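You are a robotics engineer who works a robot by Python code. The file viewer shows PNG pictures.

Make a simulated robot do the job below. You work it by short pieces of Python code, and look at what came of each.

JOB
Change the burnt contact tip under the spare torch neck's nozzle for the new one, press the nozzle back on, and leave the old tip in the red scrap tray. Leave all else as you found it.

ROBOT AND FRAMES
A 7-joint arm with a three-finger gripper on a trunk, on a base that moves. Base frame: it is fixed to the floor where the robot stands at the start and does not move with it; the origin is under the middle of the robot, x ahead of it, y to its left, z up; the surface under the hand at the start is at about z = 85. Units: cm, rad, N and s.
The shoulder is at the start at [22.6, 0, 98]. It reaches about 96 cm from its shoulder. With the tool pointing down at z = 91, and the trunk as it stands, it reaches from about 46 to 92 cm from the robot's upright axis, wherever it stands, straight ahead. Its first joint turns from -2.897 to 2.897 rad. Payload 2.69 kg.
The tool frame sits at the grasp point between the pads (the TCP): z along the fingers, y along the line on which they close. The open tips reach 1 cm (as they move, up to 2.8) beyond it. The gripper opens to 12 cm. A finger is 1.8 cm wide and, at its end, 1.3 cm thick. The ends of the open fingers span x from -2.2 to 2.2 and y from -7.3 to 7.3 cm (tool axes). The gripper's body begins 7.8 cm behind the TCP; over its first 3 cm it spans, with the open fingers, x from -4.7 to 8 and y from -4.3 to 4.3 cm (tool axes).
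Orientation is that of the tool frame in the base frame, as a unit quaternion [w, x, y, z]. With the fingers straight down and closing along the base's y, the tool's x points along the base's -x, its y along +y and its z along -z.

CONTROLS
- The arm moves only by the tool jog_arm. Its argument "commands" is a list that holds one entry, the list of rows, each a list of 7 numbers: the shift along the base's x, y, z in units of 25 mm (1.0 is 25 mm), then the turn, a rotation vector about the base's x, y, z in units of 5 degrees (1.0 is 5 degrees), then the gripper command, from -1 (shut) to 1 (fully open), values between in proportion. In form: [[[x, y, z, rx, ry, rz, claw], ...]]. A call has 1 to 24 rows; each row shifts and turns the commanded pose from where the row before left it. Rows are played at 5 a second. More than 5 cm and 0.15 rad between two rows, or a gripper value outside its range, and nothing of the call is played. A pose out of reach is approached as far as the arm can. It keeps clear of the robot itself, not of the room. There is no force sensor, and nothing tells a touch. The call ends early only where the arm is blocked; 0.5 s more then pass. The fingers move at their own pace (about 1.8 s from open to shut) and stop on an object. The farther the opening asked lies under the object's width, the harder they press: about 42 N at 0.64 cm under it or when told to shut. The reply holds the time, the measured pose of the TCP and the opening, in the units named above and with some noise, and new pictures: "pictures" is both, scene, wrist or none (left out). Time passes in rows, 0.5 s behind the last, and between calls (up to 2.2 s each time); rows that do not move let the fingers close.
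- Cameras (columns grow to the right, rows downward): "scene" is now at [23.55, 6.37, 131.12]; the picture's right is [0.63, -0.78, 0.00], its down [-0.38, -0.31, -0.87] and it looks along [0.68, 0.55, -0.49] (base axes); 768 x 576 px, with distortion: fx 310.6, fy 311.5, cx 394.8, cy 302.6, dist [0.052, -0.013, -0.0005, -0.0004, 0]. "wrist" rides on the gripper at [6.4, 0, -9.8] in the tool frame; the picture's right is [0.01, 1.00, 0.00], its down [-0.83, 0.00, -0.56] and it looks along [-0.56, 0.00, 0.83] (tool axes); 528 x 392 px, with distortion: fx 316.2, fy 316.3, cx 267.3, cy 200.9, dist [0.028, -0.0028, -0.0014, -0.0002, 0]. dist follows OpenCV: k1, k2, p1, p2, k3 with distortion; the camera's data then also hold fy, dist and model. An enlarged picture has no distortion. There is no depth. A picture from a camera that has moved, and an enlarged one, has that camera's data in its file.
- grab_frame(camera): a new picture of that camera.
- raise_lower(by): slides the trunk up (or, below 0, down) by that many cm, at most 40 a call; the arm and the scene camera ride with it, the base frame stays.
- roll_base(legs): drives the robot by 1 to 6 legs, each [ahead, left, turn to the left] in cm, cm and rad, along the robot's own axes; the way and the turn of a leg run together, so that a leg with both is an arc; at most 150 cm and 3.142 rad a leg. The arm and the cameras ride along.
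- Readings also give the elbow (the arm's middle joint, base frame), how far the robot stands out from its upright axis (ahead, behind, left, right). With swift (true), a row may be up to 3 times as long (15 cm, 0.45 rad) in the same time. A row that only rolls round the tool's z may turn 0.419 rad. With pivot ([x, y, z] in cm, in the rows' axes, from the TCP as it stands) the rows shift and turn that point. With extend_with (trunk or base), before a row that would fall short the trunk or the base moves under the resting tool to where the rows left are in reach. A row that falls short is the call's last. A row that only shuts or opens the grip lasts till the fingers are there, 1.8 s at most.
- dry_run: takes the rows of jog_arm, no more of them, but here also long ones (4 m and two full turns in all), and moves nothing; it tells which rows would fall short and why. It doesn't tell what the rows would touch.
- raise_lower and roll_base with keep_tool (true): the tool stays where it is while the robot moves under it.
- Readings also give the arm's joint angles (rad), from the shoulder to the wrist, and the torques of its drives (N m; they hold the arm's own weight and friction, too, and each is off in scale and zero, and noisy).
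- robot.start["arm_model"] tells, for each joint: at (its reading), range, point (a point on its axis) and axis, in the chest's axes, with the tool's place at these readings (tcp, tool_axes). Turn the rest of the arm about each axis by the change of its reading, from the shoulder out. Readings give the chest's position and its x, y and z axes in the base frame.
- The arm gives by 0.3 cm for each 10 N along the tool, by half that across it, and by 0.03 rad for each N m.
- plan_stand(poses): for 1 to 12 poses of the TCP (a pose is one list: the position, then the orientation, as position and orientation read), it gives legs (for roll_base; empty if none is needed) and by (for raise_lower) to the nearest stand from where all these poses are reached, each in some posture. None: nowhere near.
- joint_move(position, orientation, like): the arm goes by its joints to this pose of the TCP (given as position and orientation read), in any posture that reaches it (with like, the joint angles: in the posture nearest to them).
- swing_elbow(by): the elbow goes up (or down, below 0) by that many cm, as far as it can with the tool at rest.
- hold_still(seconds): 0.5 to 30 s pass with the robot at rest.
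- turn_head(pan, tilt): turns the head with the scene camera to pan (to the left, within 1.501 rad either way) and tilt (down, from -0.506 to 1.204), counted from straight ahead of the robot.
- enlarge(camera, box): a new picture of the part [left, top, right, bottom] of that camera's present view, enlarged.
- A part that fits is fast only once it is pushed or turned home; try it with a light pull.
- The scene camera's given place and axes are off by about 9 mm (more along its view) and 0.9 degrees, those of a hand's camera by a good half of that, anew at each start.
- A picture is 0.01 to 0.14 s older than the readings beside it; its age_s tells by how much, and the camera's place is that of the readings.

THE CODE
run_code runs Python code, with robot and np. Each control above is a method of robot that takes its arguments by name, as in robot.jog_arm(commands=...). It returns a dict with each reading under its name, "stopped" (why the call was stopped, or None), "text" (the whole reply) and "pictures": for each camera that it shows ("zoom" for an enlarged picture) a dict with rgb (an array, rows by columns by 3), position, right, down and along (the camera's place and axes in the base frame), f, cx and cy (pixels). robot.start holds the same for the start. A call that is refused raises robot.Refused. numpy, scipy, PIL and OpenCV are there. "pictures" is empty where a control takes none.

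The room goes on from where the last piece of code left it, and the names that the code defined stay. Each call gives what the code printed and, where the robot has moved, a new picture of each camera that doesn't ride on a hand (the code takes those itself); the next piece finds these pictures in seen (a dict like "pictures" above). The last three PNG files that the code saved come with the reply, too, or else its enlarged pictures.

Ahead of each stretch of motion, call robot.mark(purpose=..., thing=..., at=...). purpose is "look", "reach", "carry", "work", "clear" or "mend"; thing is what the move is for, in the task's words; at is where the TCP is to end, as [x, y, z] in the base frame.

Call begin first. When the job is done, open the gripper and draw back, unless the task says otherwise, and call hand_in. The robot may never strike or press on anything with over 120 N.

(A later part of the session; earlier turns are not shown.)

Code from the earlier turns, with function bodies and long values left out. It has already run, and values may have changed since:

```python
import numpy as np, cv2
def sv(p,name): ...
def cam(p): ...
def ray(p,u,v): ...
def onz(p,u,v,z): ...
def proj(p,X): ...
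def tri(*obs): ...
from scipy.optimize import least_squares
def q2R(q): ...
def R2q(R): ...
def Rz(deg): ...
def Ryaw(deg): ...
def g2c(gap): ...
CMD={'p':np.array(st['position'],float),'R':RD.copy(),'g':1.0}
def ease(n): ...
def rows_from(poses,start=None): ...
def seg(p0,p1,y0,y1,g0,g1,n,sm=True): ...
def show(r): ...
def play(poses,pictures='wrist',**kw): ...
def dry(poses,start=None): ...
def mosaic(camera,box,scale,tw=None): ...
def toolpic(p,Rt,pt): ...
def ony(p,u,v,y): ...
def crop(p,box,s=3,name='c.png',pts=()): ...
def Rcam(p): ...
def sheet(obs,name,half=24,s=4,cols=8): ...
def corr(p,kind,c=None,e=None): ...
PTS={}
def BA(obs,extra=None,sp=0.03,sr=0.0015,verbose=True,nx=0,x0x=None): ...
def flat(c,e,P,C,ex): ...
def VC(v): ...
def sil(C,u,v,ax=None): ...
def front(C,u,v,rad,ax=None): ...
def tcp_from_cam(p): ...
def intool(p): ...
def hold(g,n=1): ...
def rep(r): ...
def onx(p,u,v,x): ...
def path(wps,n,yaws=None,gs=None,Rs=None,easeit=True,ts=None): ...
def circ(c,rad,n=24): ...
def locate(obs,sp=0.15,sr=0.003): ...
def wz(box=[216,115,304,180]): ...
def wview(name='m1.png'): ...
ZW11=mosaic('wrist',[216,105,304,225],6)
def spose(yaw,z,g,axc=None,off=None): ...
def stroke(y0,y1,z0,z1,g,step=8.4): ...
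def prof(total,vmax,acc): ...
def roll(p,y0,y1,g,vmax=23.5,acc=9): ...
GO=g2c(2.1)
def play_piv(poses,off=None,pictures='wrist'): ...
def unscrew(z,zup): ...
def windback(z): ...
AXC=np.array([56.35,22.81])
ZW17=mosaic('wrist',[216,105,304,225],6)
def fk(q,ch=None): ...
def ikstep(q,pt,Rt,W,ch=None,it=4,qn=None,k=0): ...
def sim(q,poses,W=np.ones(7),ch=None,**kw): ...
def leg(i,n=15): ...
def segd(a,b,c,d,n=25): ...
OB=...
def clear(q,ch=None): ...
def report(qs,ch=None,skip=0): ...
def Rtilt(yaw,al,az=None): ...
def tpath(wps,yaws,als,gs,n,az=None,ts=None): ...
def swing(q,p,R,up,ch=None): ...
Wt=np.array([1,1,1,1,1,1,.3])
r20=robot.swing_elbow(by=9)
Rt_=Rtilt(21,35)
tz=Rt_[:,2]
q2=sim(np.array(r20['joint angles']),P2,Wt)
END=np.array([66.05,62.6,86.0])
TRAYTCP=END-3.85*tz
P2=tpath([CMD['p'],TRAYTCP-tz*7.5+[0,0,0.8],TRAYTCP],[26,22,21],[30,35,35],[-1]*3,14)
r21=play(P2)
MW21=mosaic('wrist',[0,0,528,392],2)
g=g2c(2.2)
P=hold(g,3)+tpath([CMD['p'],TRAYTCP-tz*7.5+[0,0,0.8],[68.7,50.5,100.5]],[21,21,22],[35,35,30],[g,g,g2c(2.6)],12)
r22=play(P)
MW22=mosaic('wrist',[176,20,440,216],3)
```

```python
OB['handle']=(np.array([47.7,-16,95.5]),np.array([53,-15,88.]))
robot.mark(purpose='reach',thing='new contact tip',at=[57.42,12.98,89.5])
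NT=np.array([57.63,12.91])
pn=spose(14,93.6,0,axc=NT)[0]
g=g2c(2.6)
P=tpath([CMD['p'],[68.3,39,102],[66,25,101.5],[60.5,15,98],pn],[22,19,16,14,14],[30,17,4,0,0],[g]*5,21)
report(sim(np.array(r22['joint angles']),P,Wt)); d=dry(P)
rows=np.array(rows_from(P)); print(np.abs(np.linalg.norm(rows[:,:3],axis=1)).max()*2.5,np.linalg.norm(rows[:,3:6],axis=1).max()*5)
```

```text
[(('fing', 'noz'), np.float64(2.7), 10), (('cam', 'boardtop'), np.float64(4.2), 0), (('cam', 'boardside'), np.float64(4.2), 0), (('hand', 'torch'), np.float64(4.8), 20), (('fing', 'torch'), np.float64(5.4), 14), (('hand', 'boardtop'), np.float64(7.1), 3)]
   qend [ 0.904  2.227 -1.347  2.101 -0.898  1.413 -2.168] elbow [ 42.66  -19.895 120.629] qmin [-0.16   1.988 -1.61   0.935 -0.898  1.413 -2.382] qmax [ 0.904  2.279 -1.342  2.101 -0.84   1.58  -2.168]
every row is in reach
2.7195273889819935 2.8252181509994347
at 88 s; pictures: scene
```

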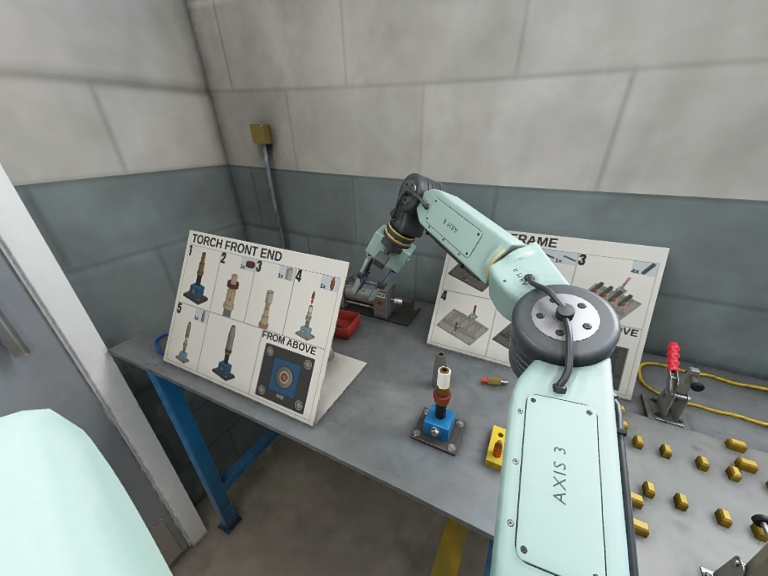

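```python
r23=play(P); rep(r23)
MW23=mosaic('wrist',[176,0,528,245],3); sv(MW23,'m1.png')
ZW23=robot.enlarge(camera='wrist',box=[216,95,304,160])['pictures']['zoom']; sv(ZW23,'m2.png')
```

```text
t 92.7 pos [57.51, 12.68, 93.64] yaw 14.36 toolz [ 0.003  0.006 -1.   ] gap 2.59 stopped None
  cmd [57.647 12.842 93.6  ] diff [-0.137 -0.162  0.04 ] rot diff [ 0.006 -0.003  0.006]
  q [0.799, 1.908, -1.201, 2.107, -1.091, 1.689, -1.991] tau [-0.08, 11.71, 8.52, -3.85, 0.01, 0.06, -0.06] elbow [48.38, -21.78, 111.4] chest [12.58, -0.07, 98.01]
  TCPcam [57.217 13.105 93.654] minus cmd [-0.43   0.263  0.054] tilt [ 0.007 -0.002  0.007]
at 93 s; pictures: scene, m1.png, m2.png
```

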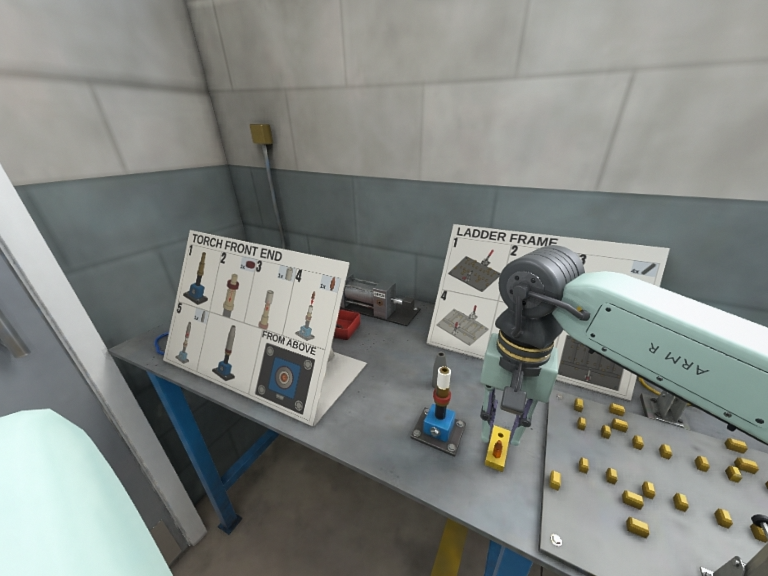

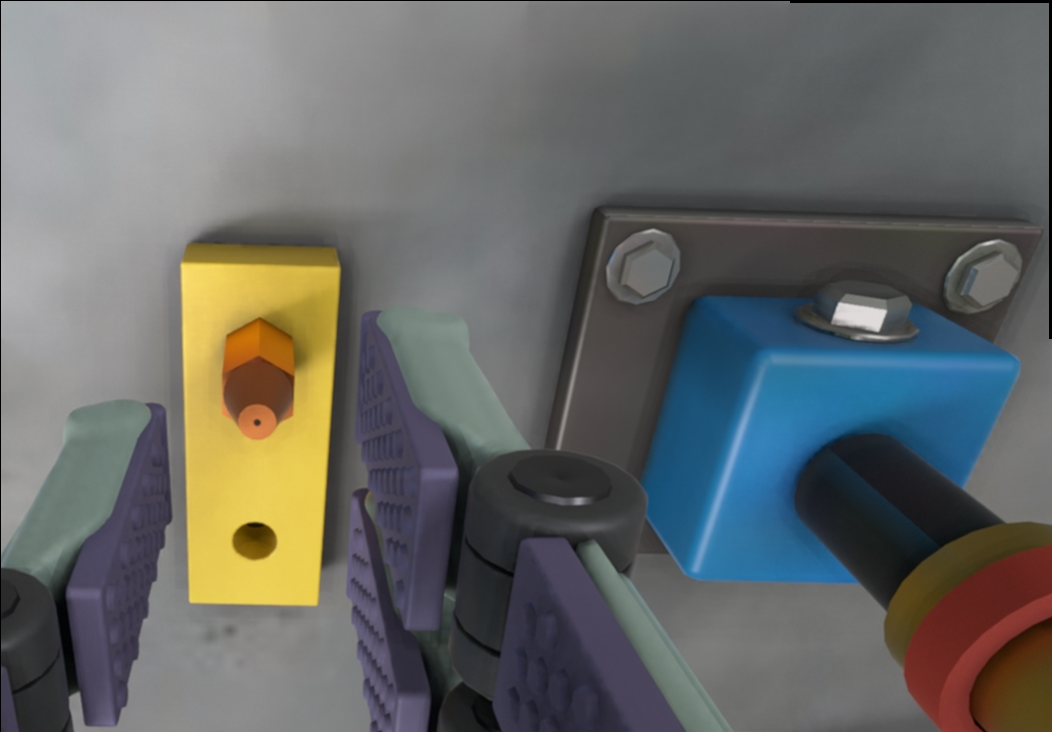

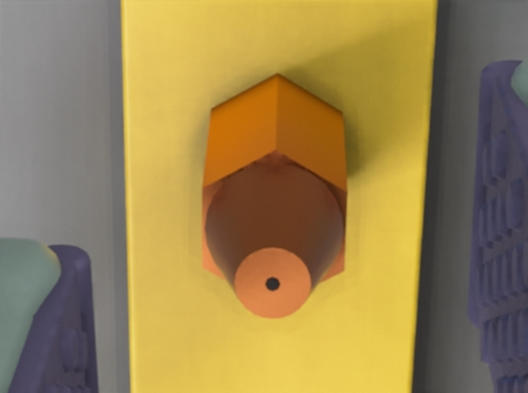

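```python
t23,R23,e23=locate([(ZW23,'tip',273,284),(MW23,'hole',254.5,540.5),(MW23,'tb1',643.5,266.5),(MW23,'tb2',983,276),(MW23,'cFL',319,605),(MW23,'cFR',189,603),(MW23,'cNL',341,266),(MW23,'cNR',181,263)])
tt=R23.T@(PTS['tip']-t23); print('tip top in tool',tt)
Tz=intool(ZW23)
a=[onz(Tz,u,v,tt[2]+3.09) for u,v in((277,73),(211,109),(343,112))]; print(np.array(a),np.degrees(np.arctan2(a[2][0]-a[1][0],a[2][1]-a[1][1])))
want=t23*0+PTS['tip']-Ryaw(14)@np.array([0.05,0.075,-0.02])
corrv=want-t23; print('move',corrv, 'target cmd',CMD['p']+corrv)
```

```text
locate: TCP [57.407 13.018 93.857] minus cmd [-0.24   0.176  0.257] tilt [ 0.009 -0.005  0.006] e [ 0.162 -0.093  0.185  0.001 -0.003 -0.001] res [ 0.3  0.   0.8  0.4 -0.5  0.3  0.4  0.1 -1.5  0.6  1.1  0.  -1.3 -0.1
  0.5 -1. ]
tip top in tool [ 0.025 -0.071  4.327]
[[ 0.718 -0.084  7.417]
 [ 0.389 -0.683  7.417]
 [ 0.366  0.512  7.417]] -1.1018742154049617
move [ 0.079 -0.098 -4.348] target cmd [57.726 12.744 89.252]
at 93 s; pictures: none, as the robot has not moved
```

```python
r24=play(seg(CMD['p'],[57.70,12.76,89.38],14,14,g2c(2.6),g2c(2.1),6)); rep(r24)
MW24=mosaic('wrist',[176,0,352,245],3); sv(MW24,'m1.png')
ZW24=mosaic('wrist',[216,105,304,225],6); sv(ZW24,'m2.png')
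ZS24=robot.enlarge(camera='scene',box=[462,410,542,470])['pictures']['zoom']; sv(ZS24,'m3.png')
```

```text
t 94.6 pos [57.49, 12.8, 89.41] yaw 13.90 toolz [ 0.006 -0.001 -1.   ] gap 2.11 stopped None
  cmd [57.7  12.76 89.38] diff [-0.21  0.04  0.03] rot diff [-0.001 -0.006 -0.002]
  q [0.798, 1.862, -1.285, 2.164, -1.173, 1.634, -1.963] tau [0.26, 12.02, 8.87, -3.09, -0.02, 0.04, -0.01] elbow [49.05, -21.96, 109.21] chest [12.58, -0.07, 98.01]
  TCPcam [57.471 12.946 89.553] minus cmd [-0.229  0.186  0.173] tilt [-0.001 -0.004 -0.   ]
at 95 s; pictures: scene, m1.png, m2.png, m3.png
```

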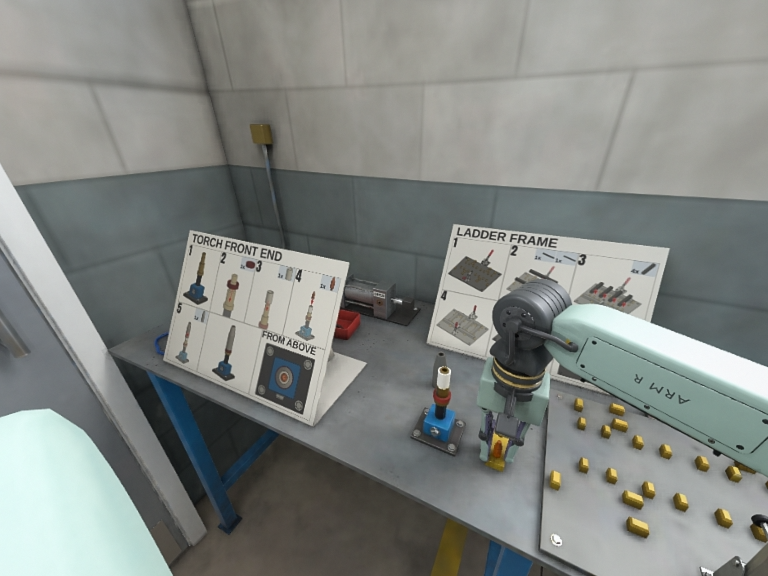

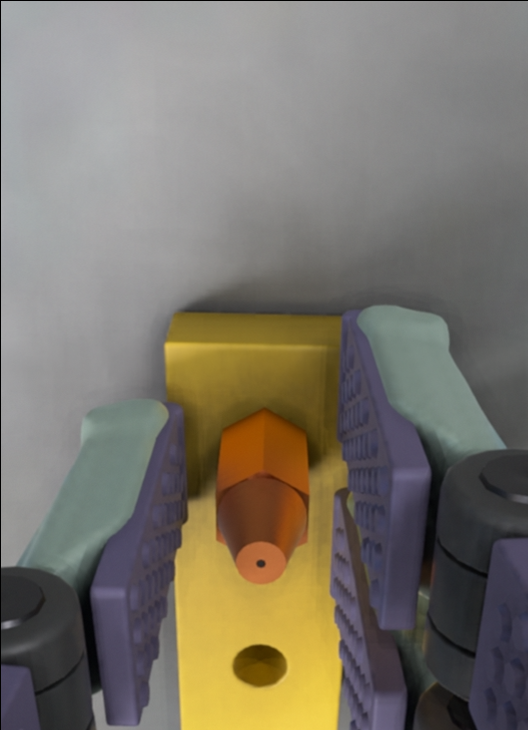

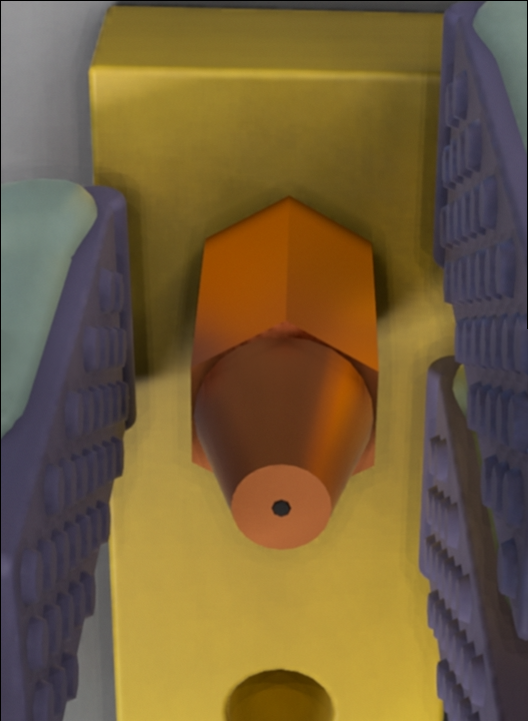

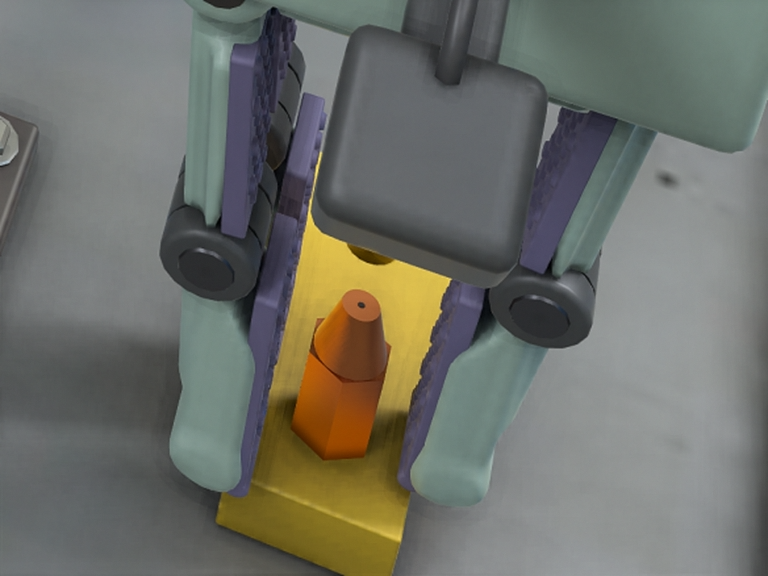

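```python
r25=play(hold(-1,1)); rep(r25)
ZW25=mosaic('wrist',[216,105,304,225],6); sv(ZW25,'m2.png')
ZS25=robot.enlarge(camera='scene',box=[462,410,542,470])['pictures']['zoom']; sv(ZS25,'m3.png')
```

```text
t 95.5 pos [57.49, 12.8, 89.4] yaw 13.90 toolz [ 0.006 -0.001 -1.   ] gap 1.03 stopped None
  cmd [57.7  12.76 89.38] diff [-0.21  0.04  0.02] rot diff [-0.001 -0.006 -0.002]
  q [0.798, 1.862, -1.286, 2.164, -1.173, 1.634, -1.963] tau [0.09, 11.78, 8.73, -3.09, -0.05, 0.01, -0.06] elbow [49.05, -21.96, 109.21] chest [12.58, -0.07, 98.01]
  TCPcam [57.48  12.946 89.543] minus cmd [-0.22   0.186  0.163] tilt [-0.001 -0.004 -0.   ]
at 96 s; pictures: scene, m2.png, m3.png
```

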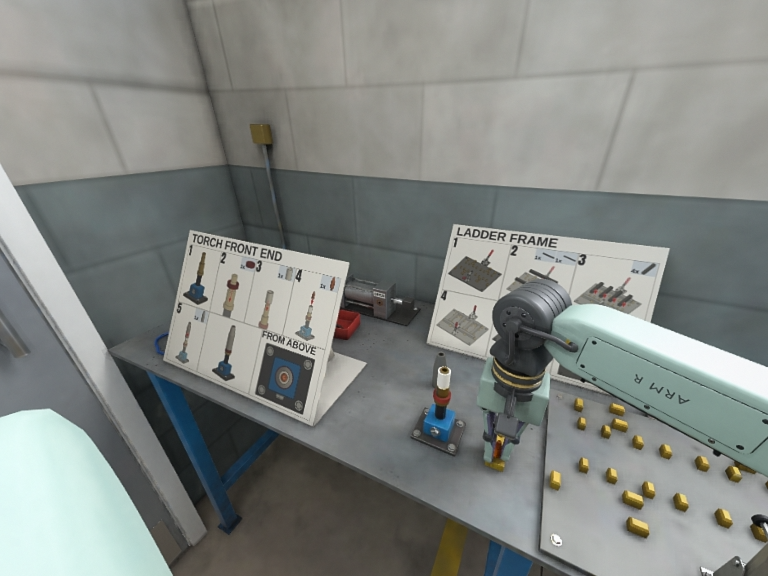

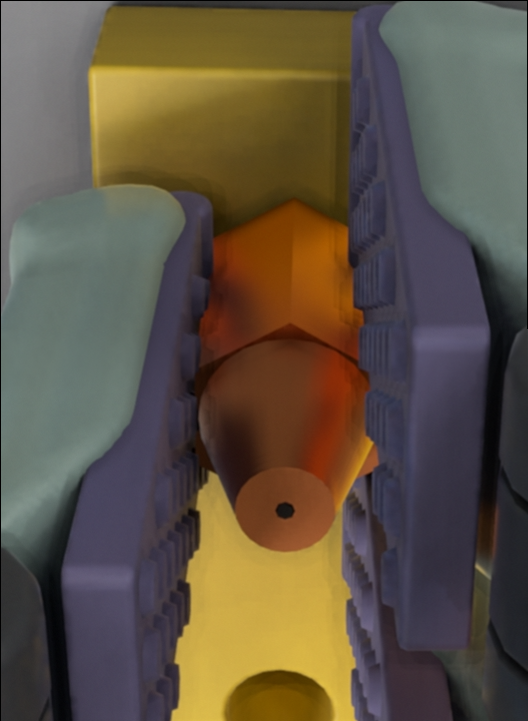

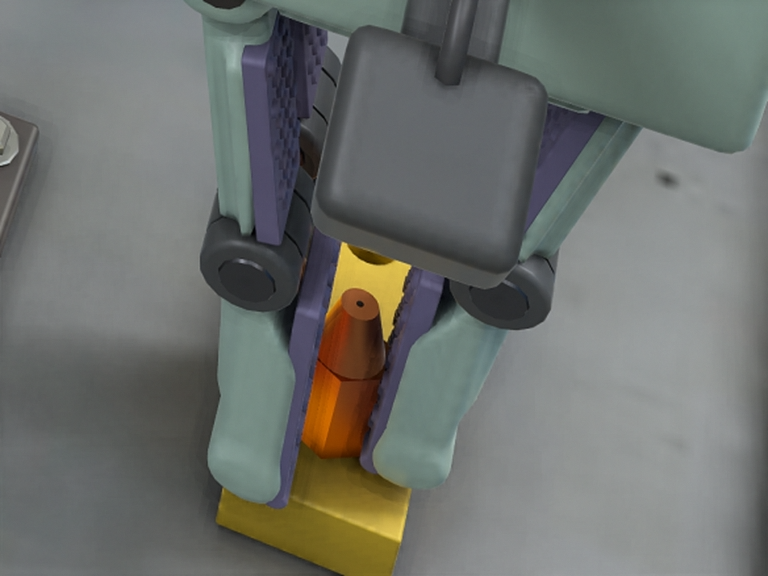

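```python
robot.mark(purpose='carry',thing='new contact tip',at=[56.15,22.88,102.8])
pc=CMD['p'].copy()
P=[(np.array([pc[0],pc[1],z]),Ryaw(14),-1) for z in (89.6,90.0,90.6,91.5)]
ph=spose(74,104.1,-1)[0]
P+=path([P[-1][0],[57.65,12.9,97.5],[57.35,15.5,103.3],[56.75,20,105],ph],17,[14,26,46,64,74],[-1]*5)
for p in P: print(p[0],np.linalg.norm(p[0][:2]-AXC).round(1))
report(sim(np.array(r25['joint angles']),P,Wt)); 
rows=np.array(rows_from(P)); print(np.abs(np.linalg.norm(rows[:,:3],axis=1)).max()*2.5,np.linalg.norm(rows[:,3:6],axis=1).max()*5)
d=robot.dry_run(commands=[rows_from(P)]); print(d['text'])
if d['text'].startswith('every row'):
    r26=play(P); rep(r26)
    MW26=wview()
    ZW26=mosaic('wrist',[216,85,304,225],6); sv(ZW26,'m2.png')
    ZS26=robot.enlarge(camera='scene',box=[410,335,480,390])['pictures']['zoom']; sv(ZS26,'m3.png')
```

```text
[57.7  12.76 89.6 ] 10.1
[57.7  12.76 90.  ] 10.1
[57.7  12.76 90.6 ] 10.1
[57.7  12.76 91.5 ] 10.1
[57.699 12.762 92.118] 10.1
[57.697 12.768 92.958] 10.1
[57.69  12.784 93.983] 10.1
[57.68  12.813 95.155] 10.1
[57.665 12.855 96.436] 10.0
[57.645 12.921 97.793] 10.0
[57.605 13.231 99.314] 9.7
[ 57.538  13.835 100.892] 9.1
[ 57.45   14.633 102.297] 8.3
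[ 57.349  15.508 103.307] 7.4
[ 57.202  16.634 104.04 ] 6.2
[ 57.012  18.024 104.631] 4.8
[ 56.83   19.375 104.955] 3.5
[ 56.688  20.498 104.966] 2.3
[ 56.573  21.45  104.733] 1.4
[ 56.482  22.225 104.405] 0.6
[ 56.417  22.791 104.1  ] 0.1
   [(('fing', 'torch'), np.float64(-1.0), 20), (('hand', 'torch'), np.float64(4.6), 0), (('up', 'handle'), np.float64(6.8), 0), (('elb', 'handle'), np.float64(8.2), 0), (('fore', 'handle'), np.float64(9.3), 0), (('cam', 'torch'), np.float64(10.6), 0)]
   qend [ 0.466  2.05  -1.123  1.797 -0.981  1.845 -2.907] elbow [ 51.959 -11.171 116.   ] qmin [ 0.466  1.863 -1.283  1.797 -1.169  1.638 -2.907] qmax [ 0.799  2.055 -1.068  2.157 -0.957  1.864 -1.972]
1.6903604416032778 5.501363966109791
every row is in reach
t 100.2 pos [56.43, 22.72, 104.2] yaw 74.06 toolz [ 0.002  0.001 -1.   ] gap 1.03 stopped None
  cmd [ 56.417  22.791 104.1  ] diff [ 0.013 -0.071  0.1  ] rot diff [ 0.001 -0.002  0.001]
  q [0.408, 1.944, -1.054, 1.799, -1.058, 1.943, -2.845] tau [0.13, 13.12, 8.07, -3.37, -0.08, -0.02, 0.05] elbow [53.85, -10.16, 112.61] chest [12.58, -0.07, 98.03]
  TCPcam [ 56.225  22.828 104.083] minus cmd [-0.193  0.037 -0.017] tilt [ 0.003 -0.002  0.005]
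at 100 s; pictures: scene, m1.png, m2.png, m3.png
```

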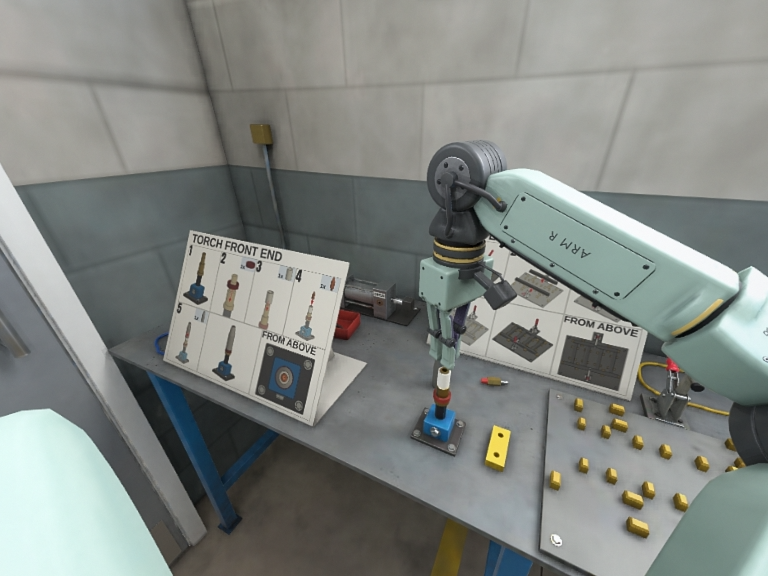

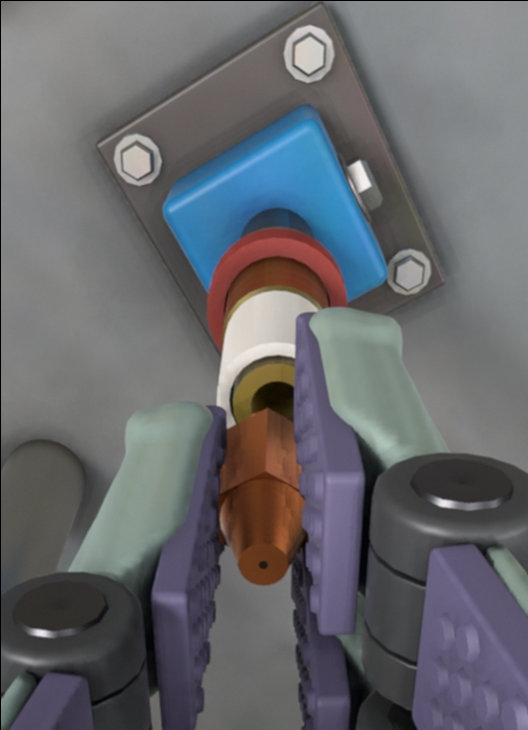

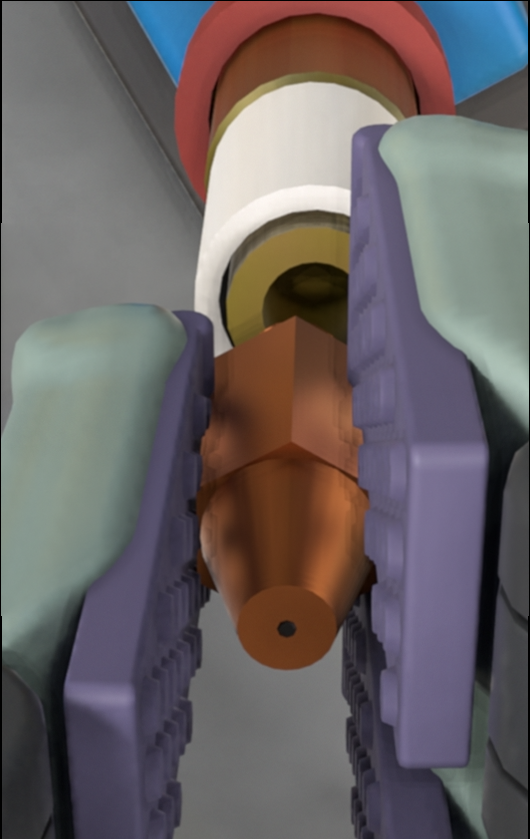

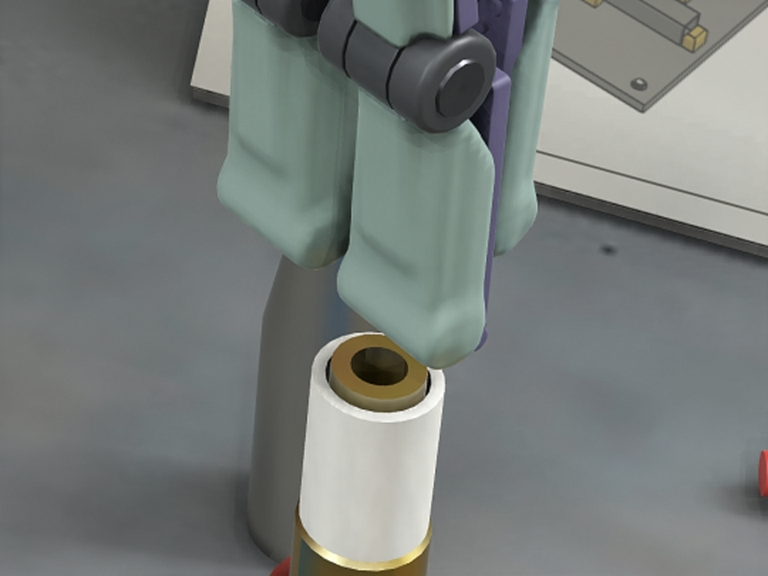

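```python
PTS['bore']=np.array([56.155,22.877,99.28])
t26,R26,e26=locate([(MW26,'tb4',137.5,159.5),(MW26,'tb1',308.5,54),(MW26,'tb2',409,272)])
hb=R26.T@(PTS['bore']-t26); print('hole in tool from bolts',hb)
Tz=intool(ZW26)
def fitcirc(T,pts,z,rad=None):
    X=np.array([onz(T,u,v,z)[:2] for u,v in pts])
    f=lambda x: np.linalg.norm(X-x[:2],axis=1)-(x[2] if rad is None else rad)
    s=least_squares(f,np.r_[X.mean(0)*0,0.5]); return s.x,s.fun.round(3)
crop(ZW26,[185,170,375,370],5,'c1.png',[proj(Tz,X) for X in circ(hb,0.418,36)+circ(hb,0.703,36)])
print('tip top',onz(Tz,287,628.5,0.0),'corner',onz(Tz,296,316,3.09))
Tz17=intool(ZW17); print('old: top',onz(Tz17,288,513,0.0),'corner',onz(Tz17,294,201,3.09))
```

```text
locate: TCP [ 56.386  22.833 104.165] minus cmd [-0.032  0.042  0.065] tilt [ 0.003 -0.004  0.003] e [ 0.134  0.007  0.078  0.    -0.002 -0.002] res [-0.3  0.   0.6 -0.3 -0.5  0.3]
hole in tool from bolts [0.041 0.248 4.885]
tip top [0.078 0.071 0.   ] corner [0.76  0.105 3.09 ]
old: top [0.06  0.081 0.   ] corner [0.732 0.096 3.09 ]
at 100 s; pictures: c1.png
```

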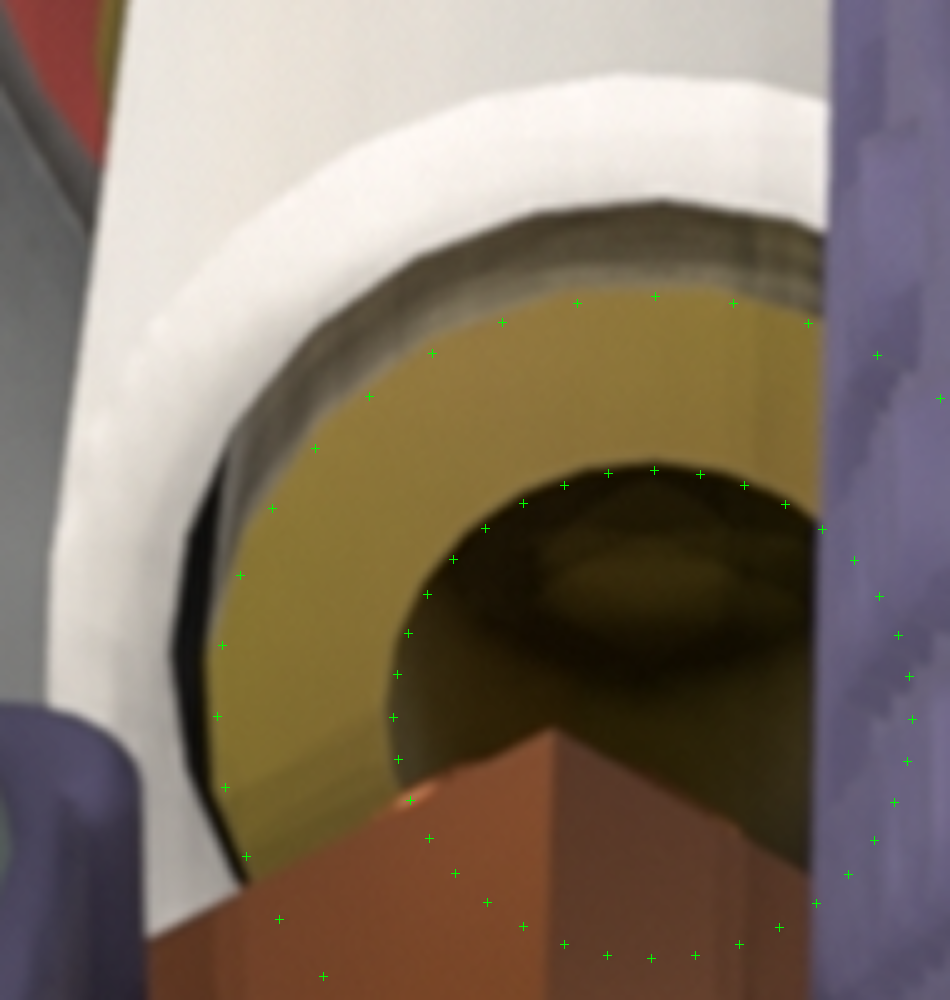

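```python
r27=play(seg(CMD['p'],[56.30,22.84,103.25],74,74,-1,-1,4)); rep(r27)
MW27=wview()
ZW27=mosaic('wrist',[216,85,304,225],6); sv(ZW27,'m2.png')
```

```text
t 101.3 pos [56.23, 22.81, 103.22] yaw 73.99 toolz [ 0.002  0.001 -1.   ] gap 1.03 stopped None
  cmd [ 56.3   22.84 103.25] diff [-0.07 -0.03 -0.03] rot diff [ 0.001 -0.002 -0.   ]
  q [0.408, 1.934, -1.061, 1.82, -1.063, 1.932, -2.833] tau [0.25, 12.93, 8.31, -3.27, -0.05, -0.04, 0.02] elbow [54.29, -10.23, 112.58] chest [12.58, -0.07, 98.03]
  TCPcam [ 56.011  22.97  103.354] minus cmd [-0.289  0.13   0.104] tilt [ 0.002 -0.002  0.002]
at 101 s; pictures: scene, m1.png, m2.png
```

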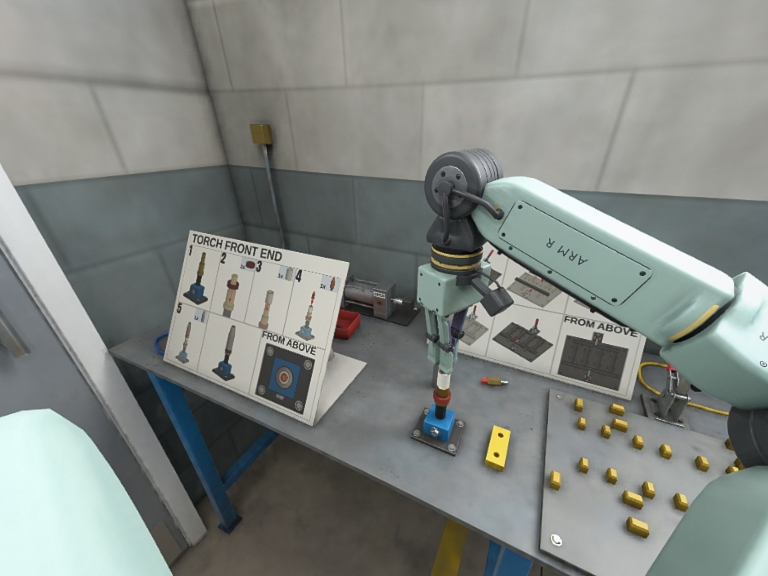

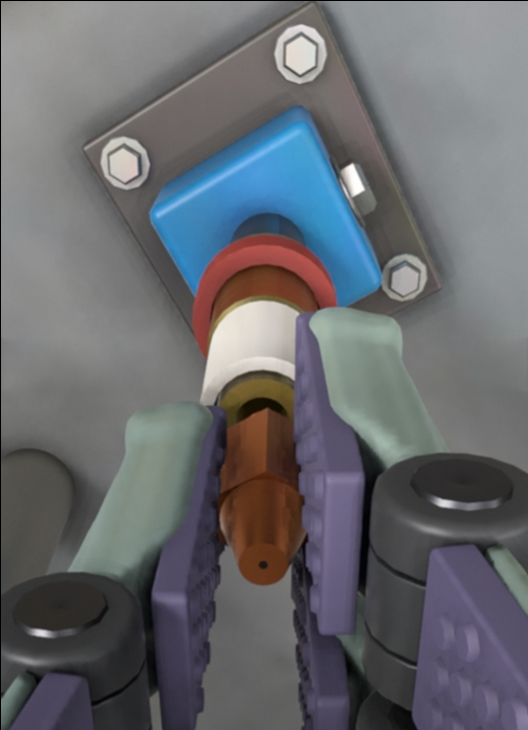

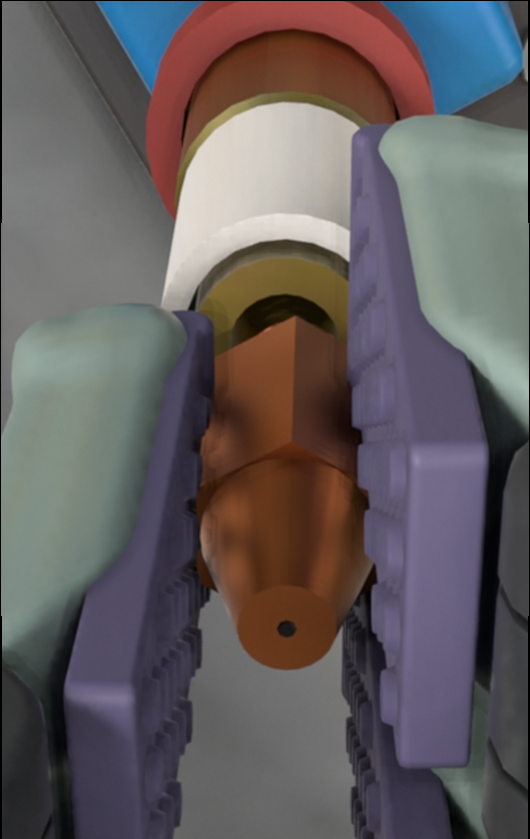

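```python
t27,R27,e27=locate([(MW27,'tb4',125,163),(MW27,'tb1',300.5,54),(MW27,'tb2',404.5,277.5)])
hb=R27.T@(PTS['bore']-t27); print('hole in tool from bolts',hb)
Tz=intool(ZW27)
crop(ZW27,[185,200,375,370],5,'c1.png',[proj(Tz,X) for X in circ(hb,0.425,36)+circ(hb,0.715,36)])
```

```text
locate: TCP [ 56.195  22.969 103.382] minus cmd [-0.105  0.129  0.132] tilt [ 0.002 -0.004  0.   ] e [ 0.16   0.     0.024  0.    -0.002 -0.001] res [ 0.  -0.1  0.1 -0.1 -0.3  0.3]
hole in tool from bolts [0.11  0.026 4.102]
at 101 s; pictures: c1.png
```

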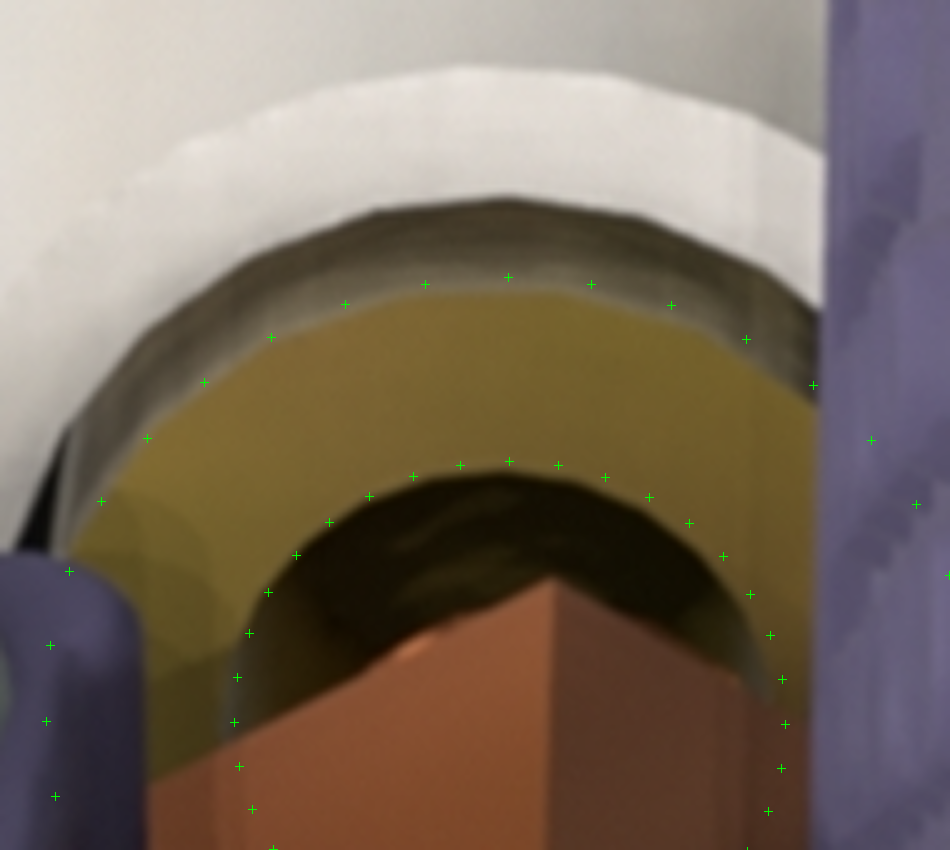

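```python
P=[(np.array(p),Ryaw(74),-1) for p in ([56.35,22.805,103.17],[56.36,22.80,103.03],[56.36,22.80,102.88],[56.36,22.80,102.73],[56.36,22.80,102.6])]
r28=play(P); rep(r28)
MW28=wview()
ZW28=mosaic('wrist',[216,105,304,225],6); sv(np.hstack([ZW28['rgb'],ZW17['rgb']]),'m2.png')
```

```text
t 102.4 pos [56.26, 22.91, 102.76] yaw 73.99 toolz [ 0.003  0.002 -1.   ] gap 1.03 stopped None
  cmd [ 56.36  22.8  102.6 ] diff [-0.1   0.11  0.16] rot diff [ 0.002 -0.003 -0.   ]
  q [0.412, 1.925, -1.066, 1.829, -1.07, 1.927, -2.833] tau [0.54, 11.67, 7.1, -2.17, -0.01, -0.02, 0.02] elbow [54.13, -10.64, 112.24] chest [12.5, 0.03, 98.11]
  TCPcam [ 56.019  22.989 102.843] minus cmd [-0.341  0.189  0.243] tilt [ 0.002 -0.002  0.002]
at 102 s; pictures: scene, m1.png, m2.png
```

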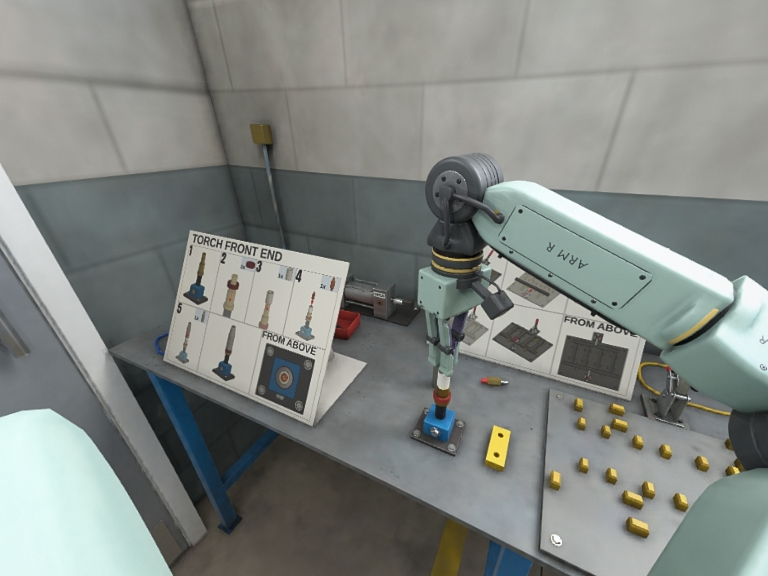

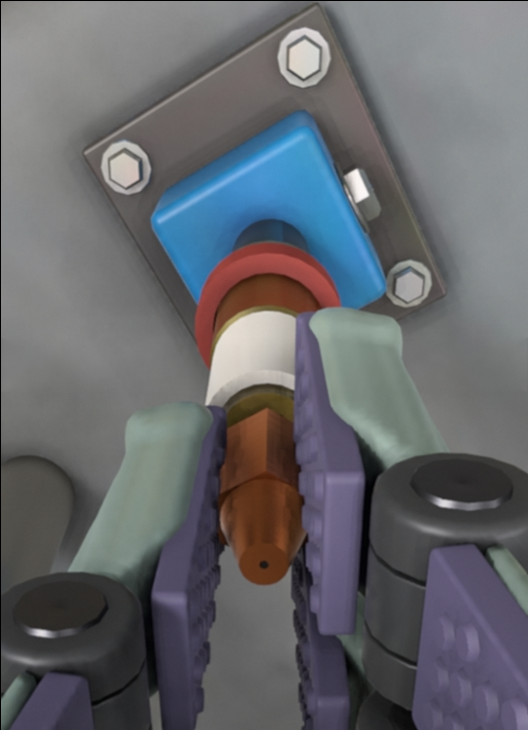

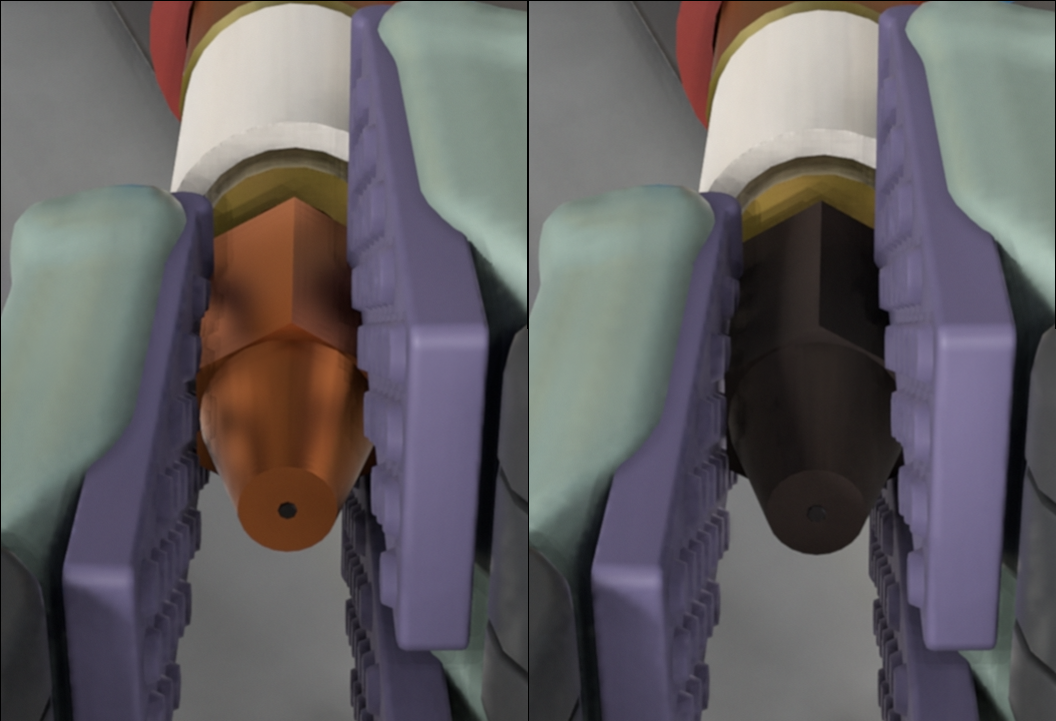

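```python
robot.mark(purpose='work',thing='new contact tip',at=[56.15,22.88,102.35])
AXC=np.array([56.33,22.81])
P=[spose(71,102.5,-1)]+[spose(y,102.5,-1) for y in 71+np.cumsum(prof(-297,16,5))]
r29=play_piv(P); rep(r29)
ZW29=mosaic('wrist',[216,105,304,225],6); sv(ZW29,'m2.png')
```

```text
t 107.2 pos [56.34, 22.75, 102.77] yaw 134.20 toolz [ 0.002  0.004 -1.   ] gap 1.0 stopped None
  cmd [ 56.38   22.859 102.5  ] diff [-0.04  -0.109  0.27 ] rot diff [ 0.004 -0.002  0.004]
  q [0.494, 2.079, -1.161, 1.829, -0.963, 1.78, 2.309] tau [0.34, 11.81, 7.52, -3.1, 0.49, 0.16, 0.03] elbow [51.24, -11.95, 116.66] chest [12.58, 0.11, 98.01]
  TCPcam [ 56.032  22.723 102.752] minus cmd [-0.348 -0.136  0.252] tilt [0.004 0.001 0.004]
at 107 s; pictures: scene, m2.png
```

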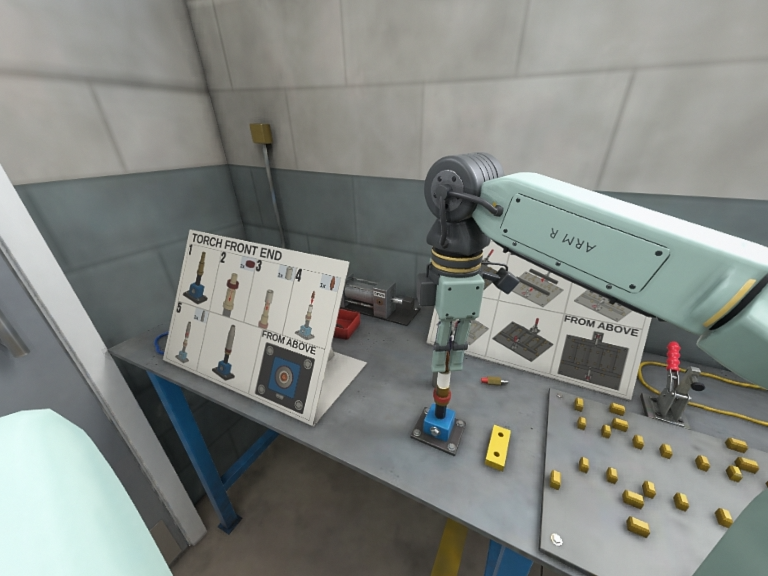

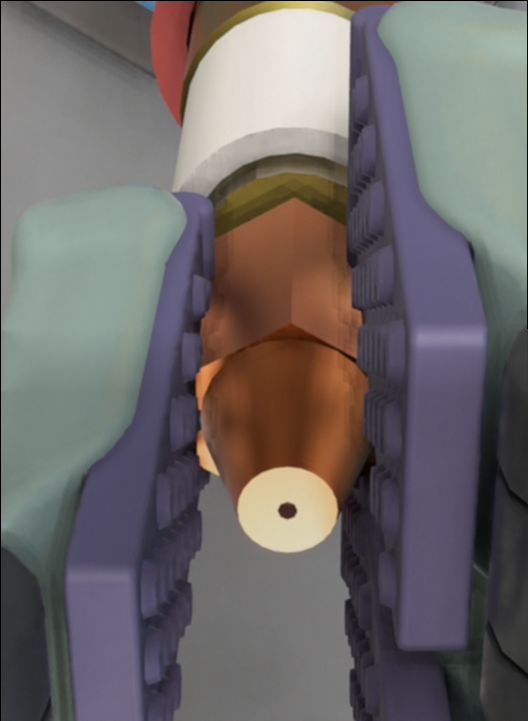

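```python
def windfwd(z,pictures='wrist'):
    pb=spose(74,z,GO)[0]
    return play(hold(GO,1)+[(pb,Ryaw(-222),GO)]+roll(pb,-222,74,GO),pictures=pictures)
r30=windfwd(102.66); rep(r30)
ZW30=mosaic('wrist',[216,105,304,225],6); sv(ZW30,'m2.png')
```

```text
t 111.2 pos [56.29, 22.7, 102.86] yaw 74.15 toolz [-0.002  0.003 -1.   ] gap 2.12 stopped None
  cmd [ 56.397  22.791 102.66 ] diff [-0.107 -0.091  0.2  ] rot diff [0.003 0.002 0.003]
  q [0.38, 1.873, -1.028, 1.826, -1.101, 1.981, -2.808] tau [-0.11, 13.44, 8.52, -3.21, -0.02, 0.07, -0.02] elbow [55.18, -9.9, 110.2] chest [12.57, 0.11, 98.02]
  TCPcam [ 56.027  22.98  102.706] minus cmd [-0.37   0.19   0.046] tilt [0.004 0.005 0.007]
at 111 s; pictures: scene, m2.png
```

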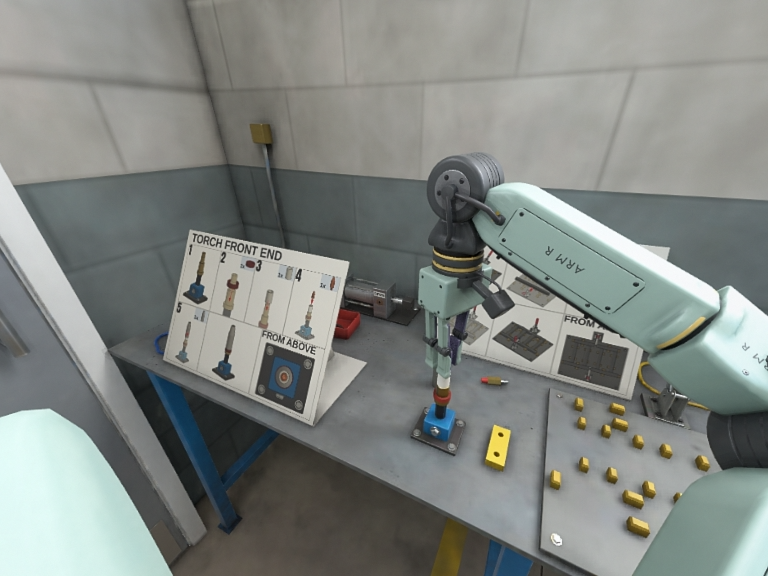

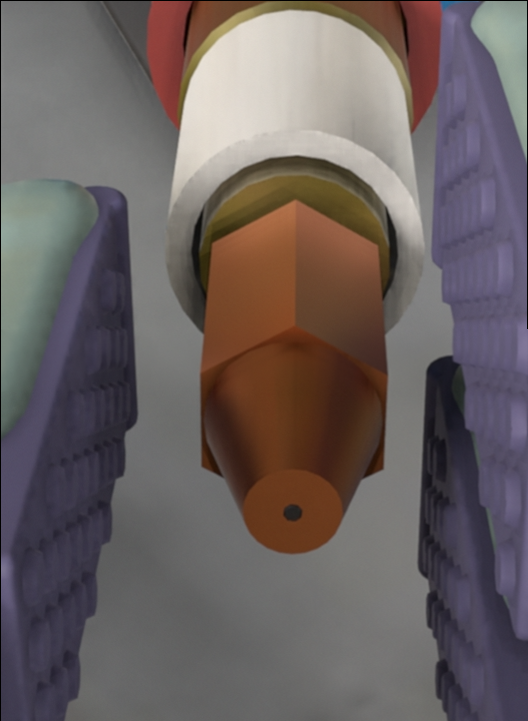

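```python
def screw(z,zdn,y1=-226,vmax=16):
    P=[spose(74,z,-1),spose(71,z-zdn,-1)]+[spose(y,z-zdn,-1) for y in 71+np.cumsum(prof(y1-71,vmax,5))]
    return play_piv(P)
r31=screw(102.66,0.17)
ZW31=mosaic('wrist',[216,105,304,225],6)
windfwd(102.57,'none')
r32=screw(102.57,0.17); rep(r32)
ZW32=mosaic('wrist',[216,105,304,225],6); sv(np.hstack([ZW31['rgb'],ZW32['rgb']]),'m2.png')
```

```text
t 116.8 pos [56.48, 22.91, 102.59] yaw 133.95 toolz [-0.002  0.001 -1.   ] gap 1.06 stopped None
  cmd [ 56.38   22.859 102.49 ] diff [0.1   0.051 0.1  ] rot diff [ 0.001  0.002 -0.001]
  q [0.49, 2.073, -1.162, 1.827, -0.965, 1.784, 2.316] tau [0.22, 12.17, 8.3, -4.22, 0.11, -0.15, 0.0] elbow [51.57, -11.61, 116.67] chest [12.58, 0.11, 98.01]
t 120.8 pos [56.43, 22.73, 102.61] yaw 74.31 toolz [-0.001  0.002 -1.   ] gap 2.12 stopped None
  cmd [ 56.397  22.791 102.57 ] diff [ 0.033 -0.061  0.04 ] rot diff [0.002 0.001 0.005]
  q [0.38, 1.869, -1.031, 1.829, -1.105, 1.979, -2.81] tau [-0.12, 14.14, 8.72, -3.08, 0.01, 0.1, 0.02] elbow [55.22, -9.83, 110.43] chest [12.58, 0.11, 98.02]
t 126.4 pos [56.25, 22.8, 102.64] yaw 133.95 toolz [ 0.003  0.001 -1.   ] gap 0.98 stopped None
  cmd [ 56.38   22.859 102.4  ] diff [-0.13  -0.059  0.24 ] rot diff [ 0.001 -0.003 -0.001]
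  q [0.489, 2.063, -1.161, 1.838, -0.976, 1.784, 2.323] tau [0.3, 12.26, 8.37, -3.21, 0.4, 0.3, 0.0] elbow [51.45, -11.75, 116.29] chest [12.64, 0.05, 98.07]
  TCPcam [ 56.078  22.868 102.622] minus cmd [-0.302  0.01   0.222] tilt [ 0.003 -0.001 -0.001]
at 126 s; pictures: scene, m2.png
```

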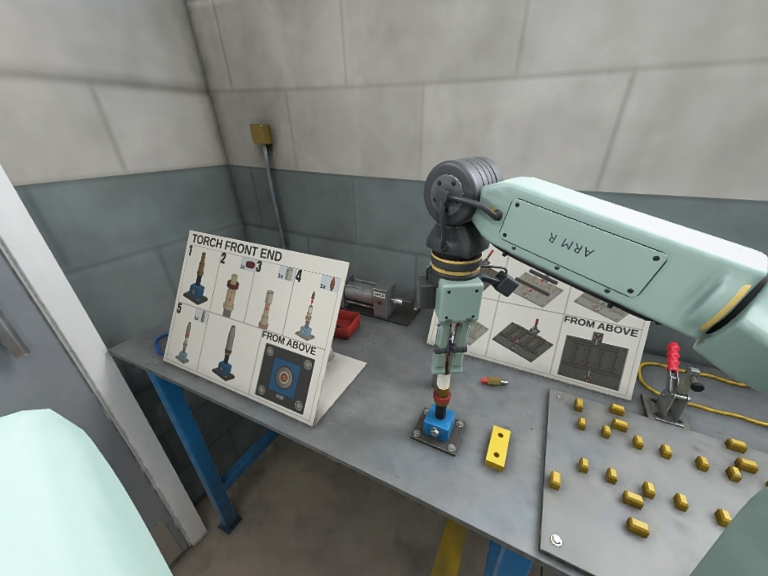

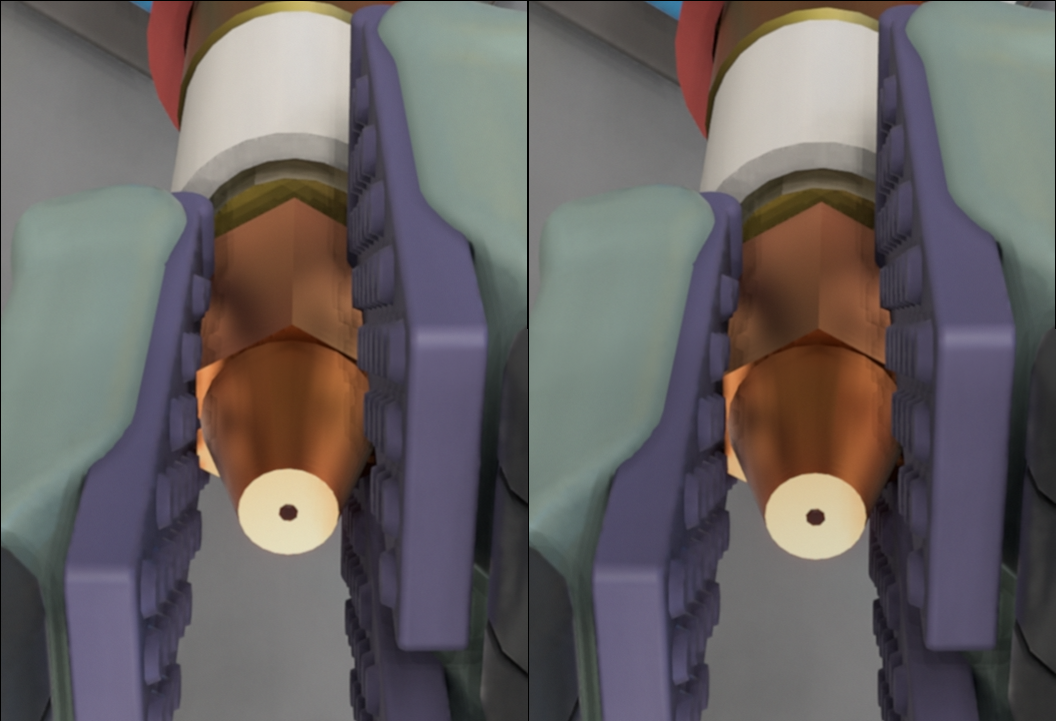

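```python
windfwd(102.5,'none')
r33=screw(102.5,0.15); rep(r33)
ZW33=mosaic('wrist',[216,105,304,225],6)
a=cv2.resize(ZW33['rgb'][140:260,210:370],None,fx=4,fy=4,interpolation=cv2.INTER_CUBIC); b=cv2.resize(ZW11['rgb'][140:260,210:370],None,fx=4,fy=4,interpolation=cv2.INTER_CUBIC)
sv(np.hstack([a,np.clip(b*1.5,0,255).astype(np.uint8)]),'m2.png'); sv(ZW33,'m1.png')
```

```text
t 130.5 pos [56.23, 22.87, 102.54] yaw 74.31 toolz [-0.001  0.002 -1.   ] gap 2.14 stopped None
  cmd [ 56.397  22.791 102.5  ] diff [-0.167  0.079  0.04 ] rot diff [0.002 0.001 0.005]
  q [0.394, 1.892, -1.047, 1.833, -1.089, 1.955, -2.817] tau [0.54, 13.27, 8.32, -3.35, -0.11, -0.03, 0.04] elbow [54.83, -9.79, 110.77] chest [12.49, 0.03, 98.0]
t 136.2 pos [56.32, 22.89, 102.43] yaw 134.10 toolz [ 0.002  0.004 -1.   ] gap 1.0 stopped None
  cmd [ 56.38   22.859 102.35 ] diff [-0.06   0.031  0.08 ] rot diff [ 0.004 -0.002  0.002]
  q [0.471, 2.032, -1.14, 1.834, -0.998, 1.817, 2.34] tau [0.28, 12.72, 8.52, -4.25, 0.02, -0.14, 0.02] elbow [52.19, -11.22, 115.18] chest [12.62, -0.03, 97.89]
  TCPcam [ 56.102  22.902 102.448] minus cmd [-0.278  0.044  0.098] tilt [ 0.003 -0.001  0.002]
at 136 s; pictures: scene, m2.png, m1.png
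```

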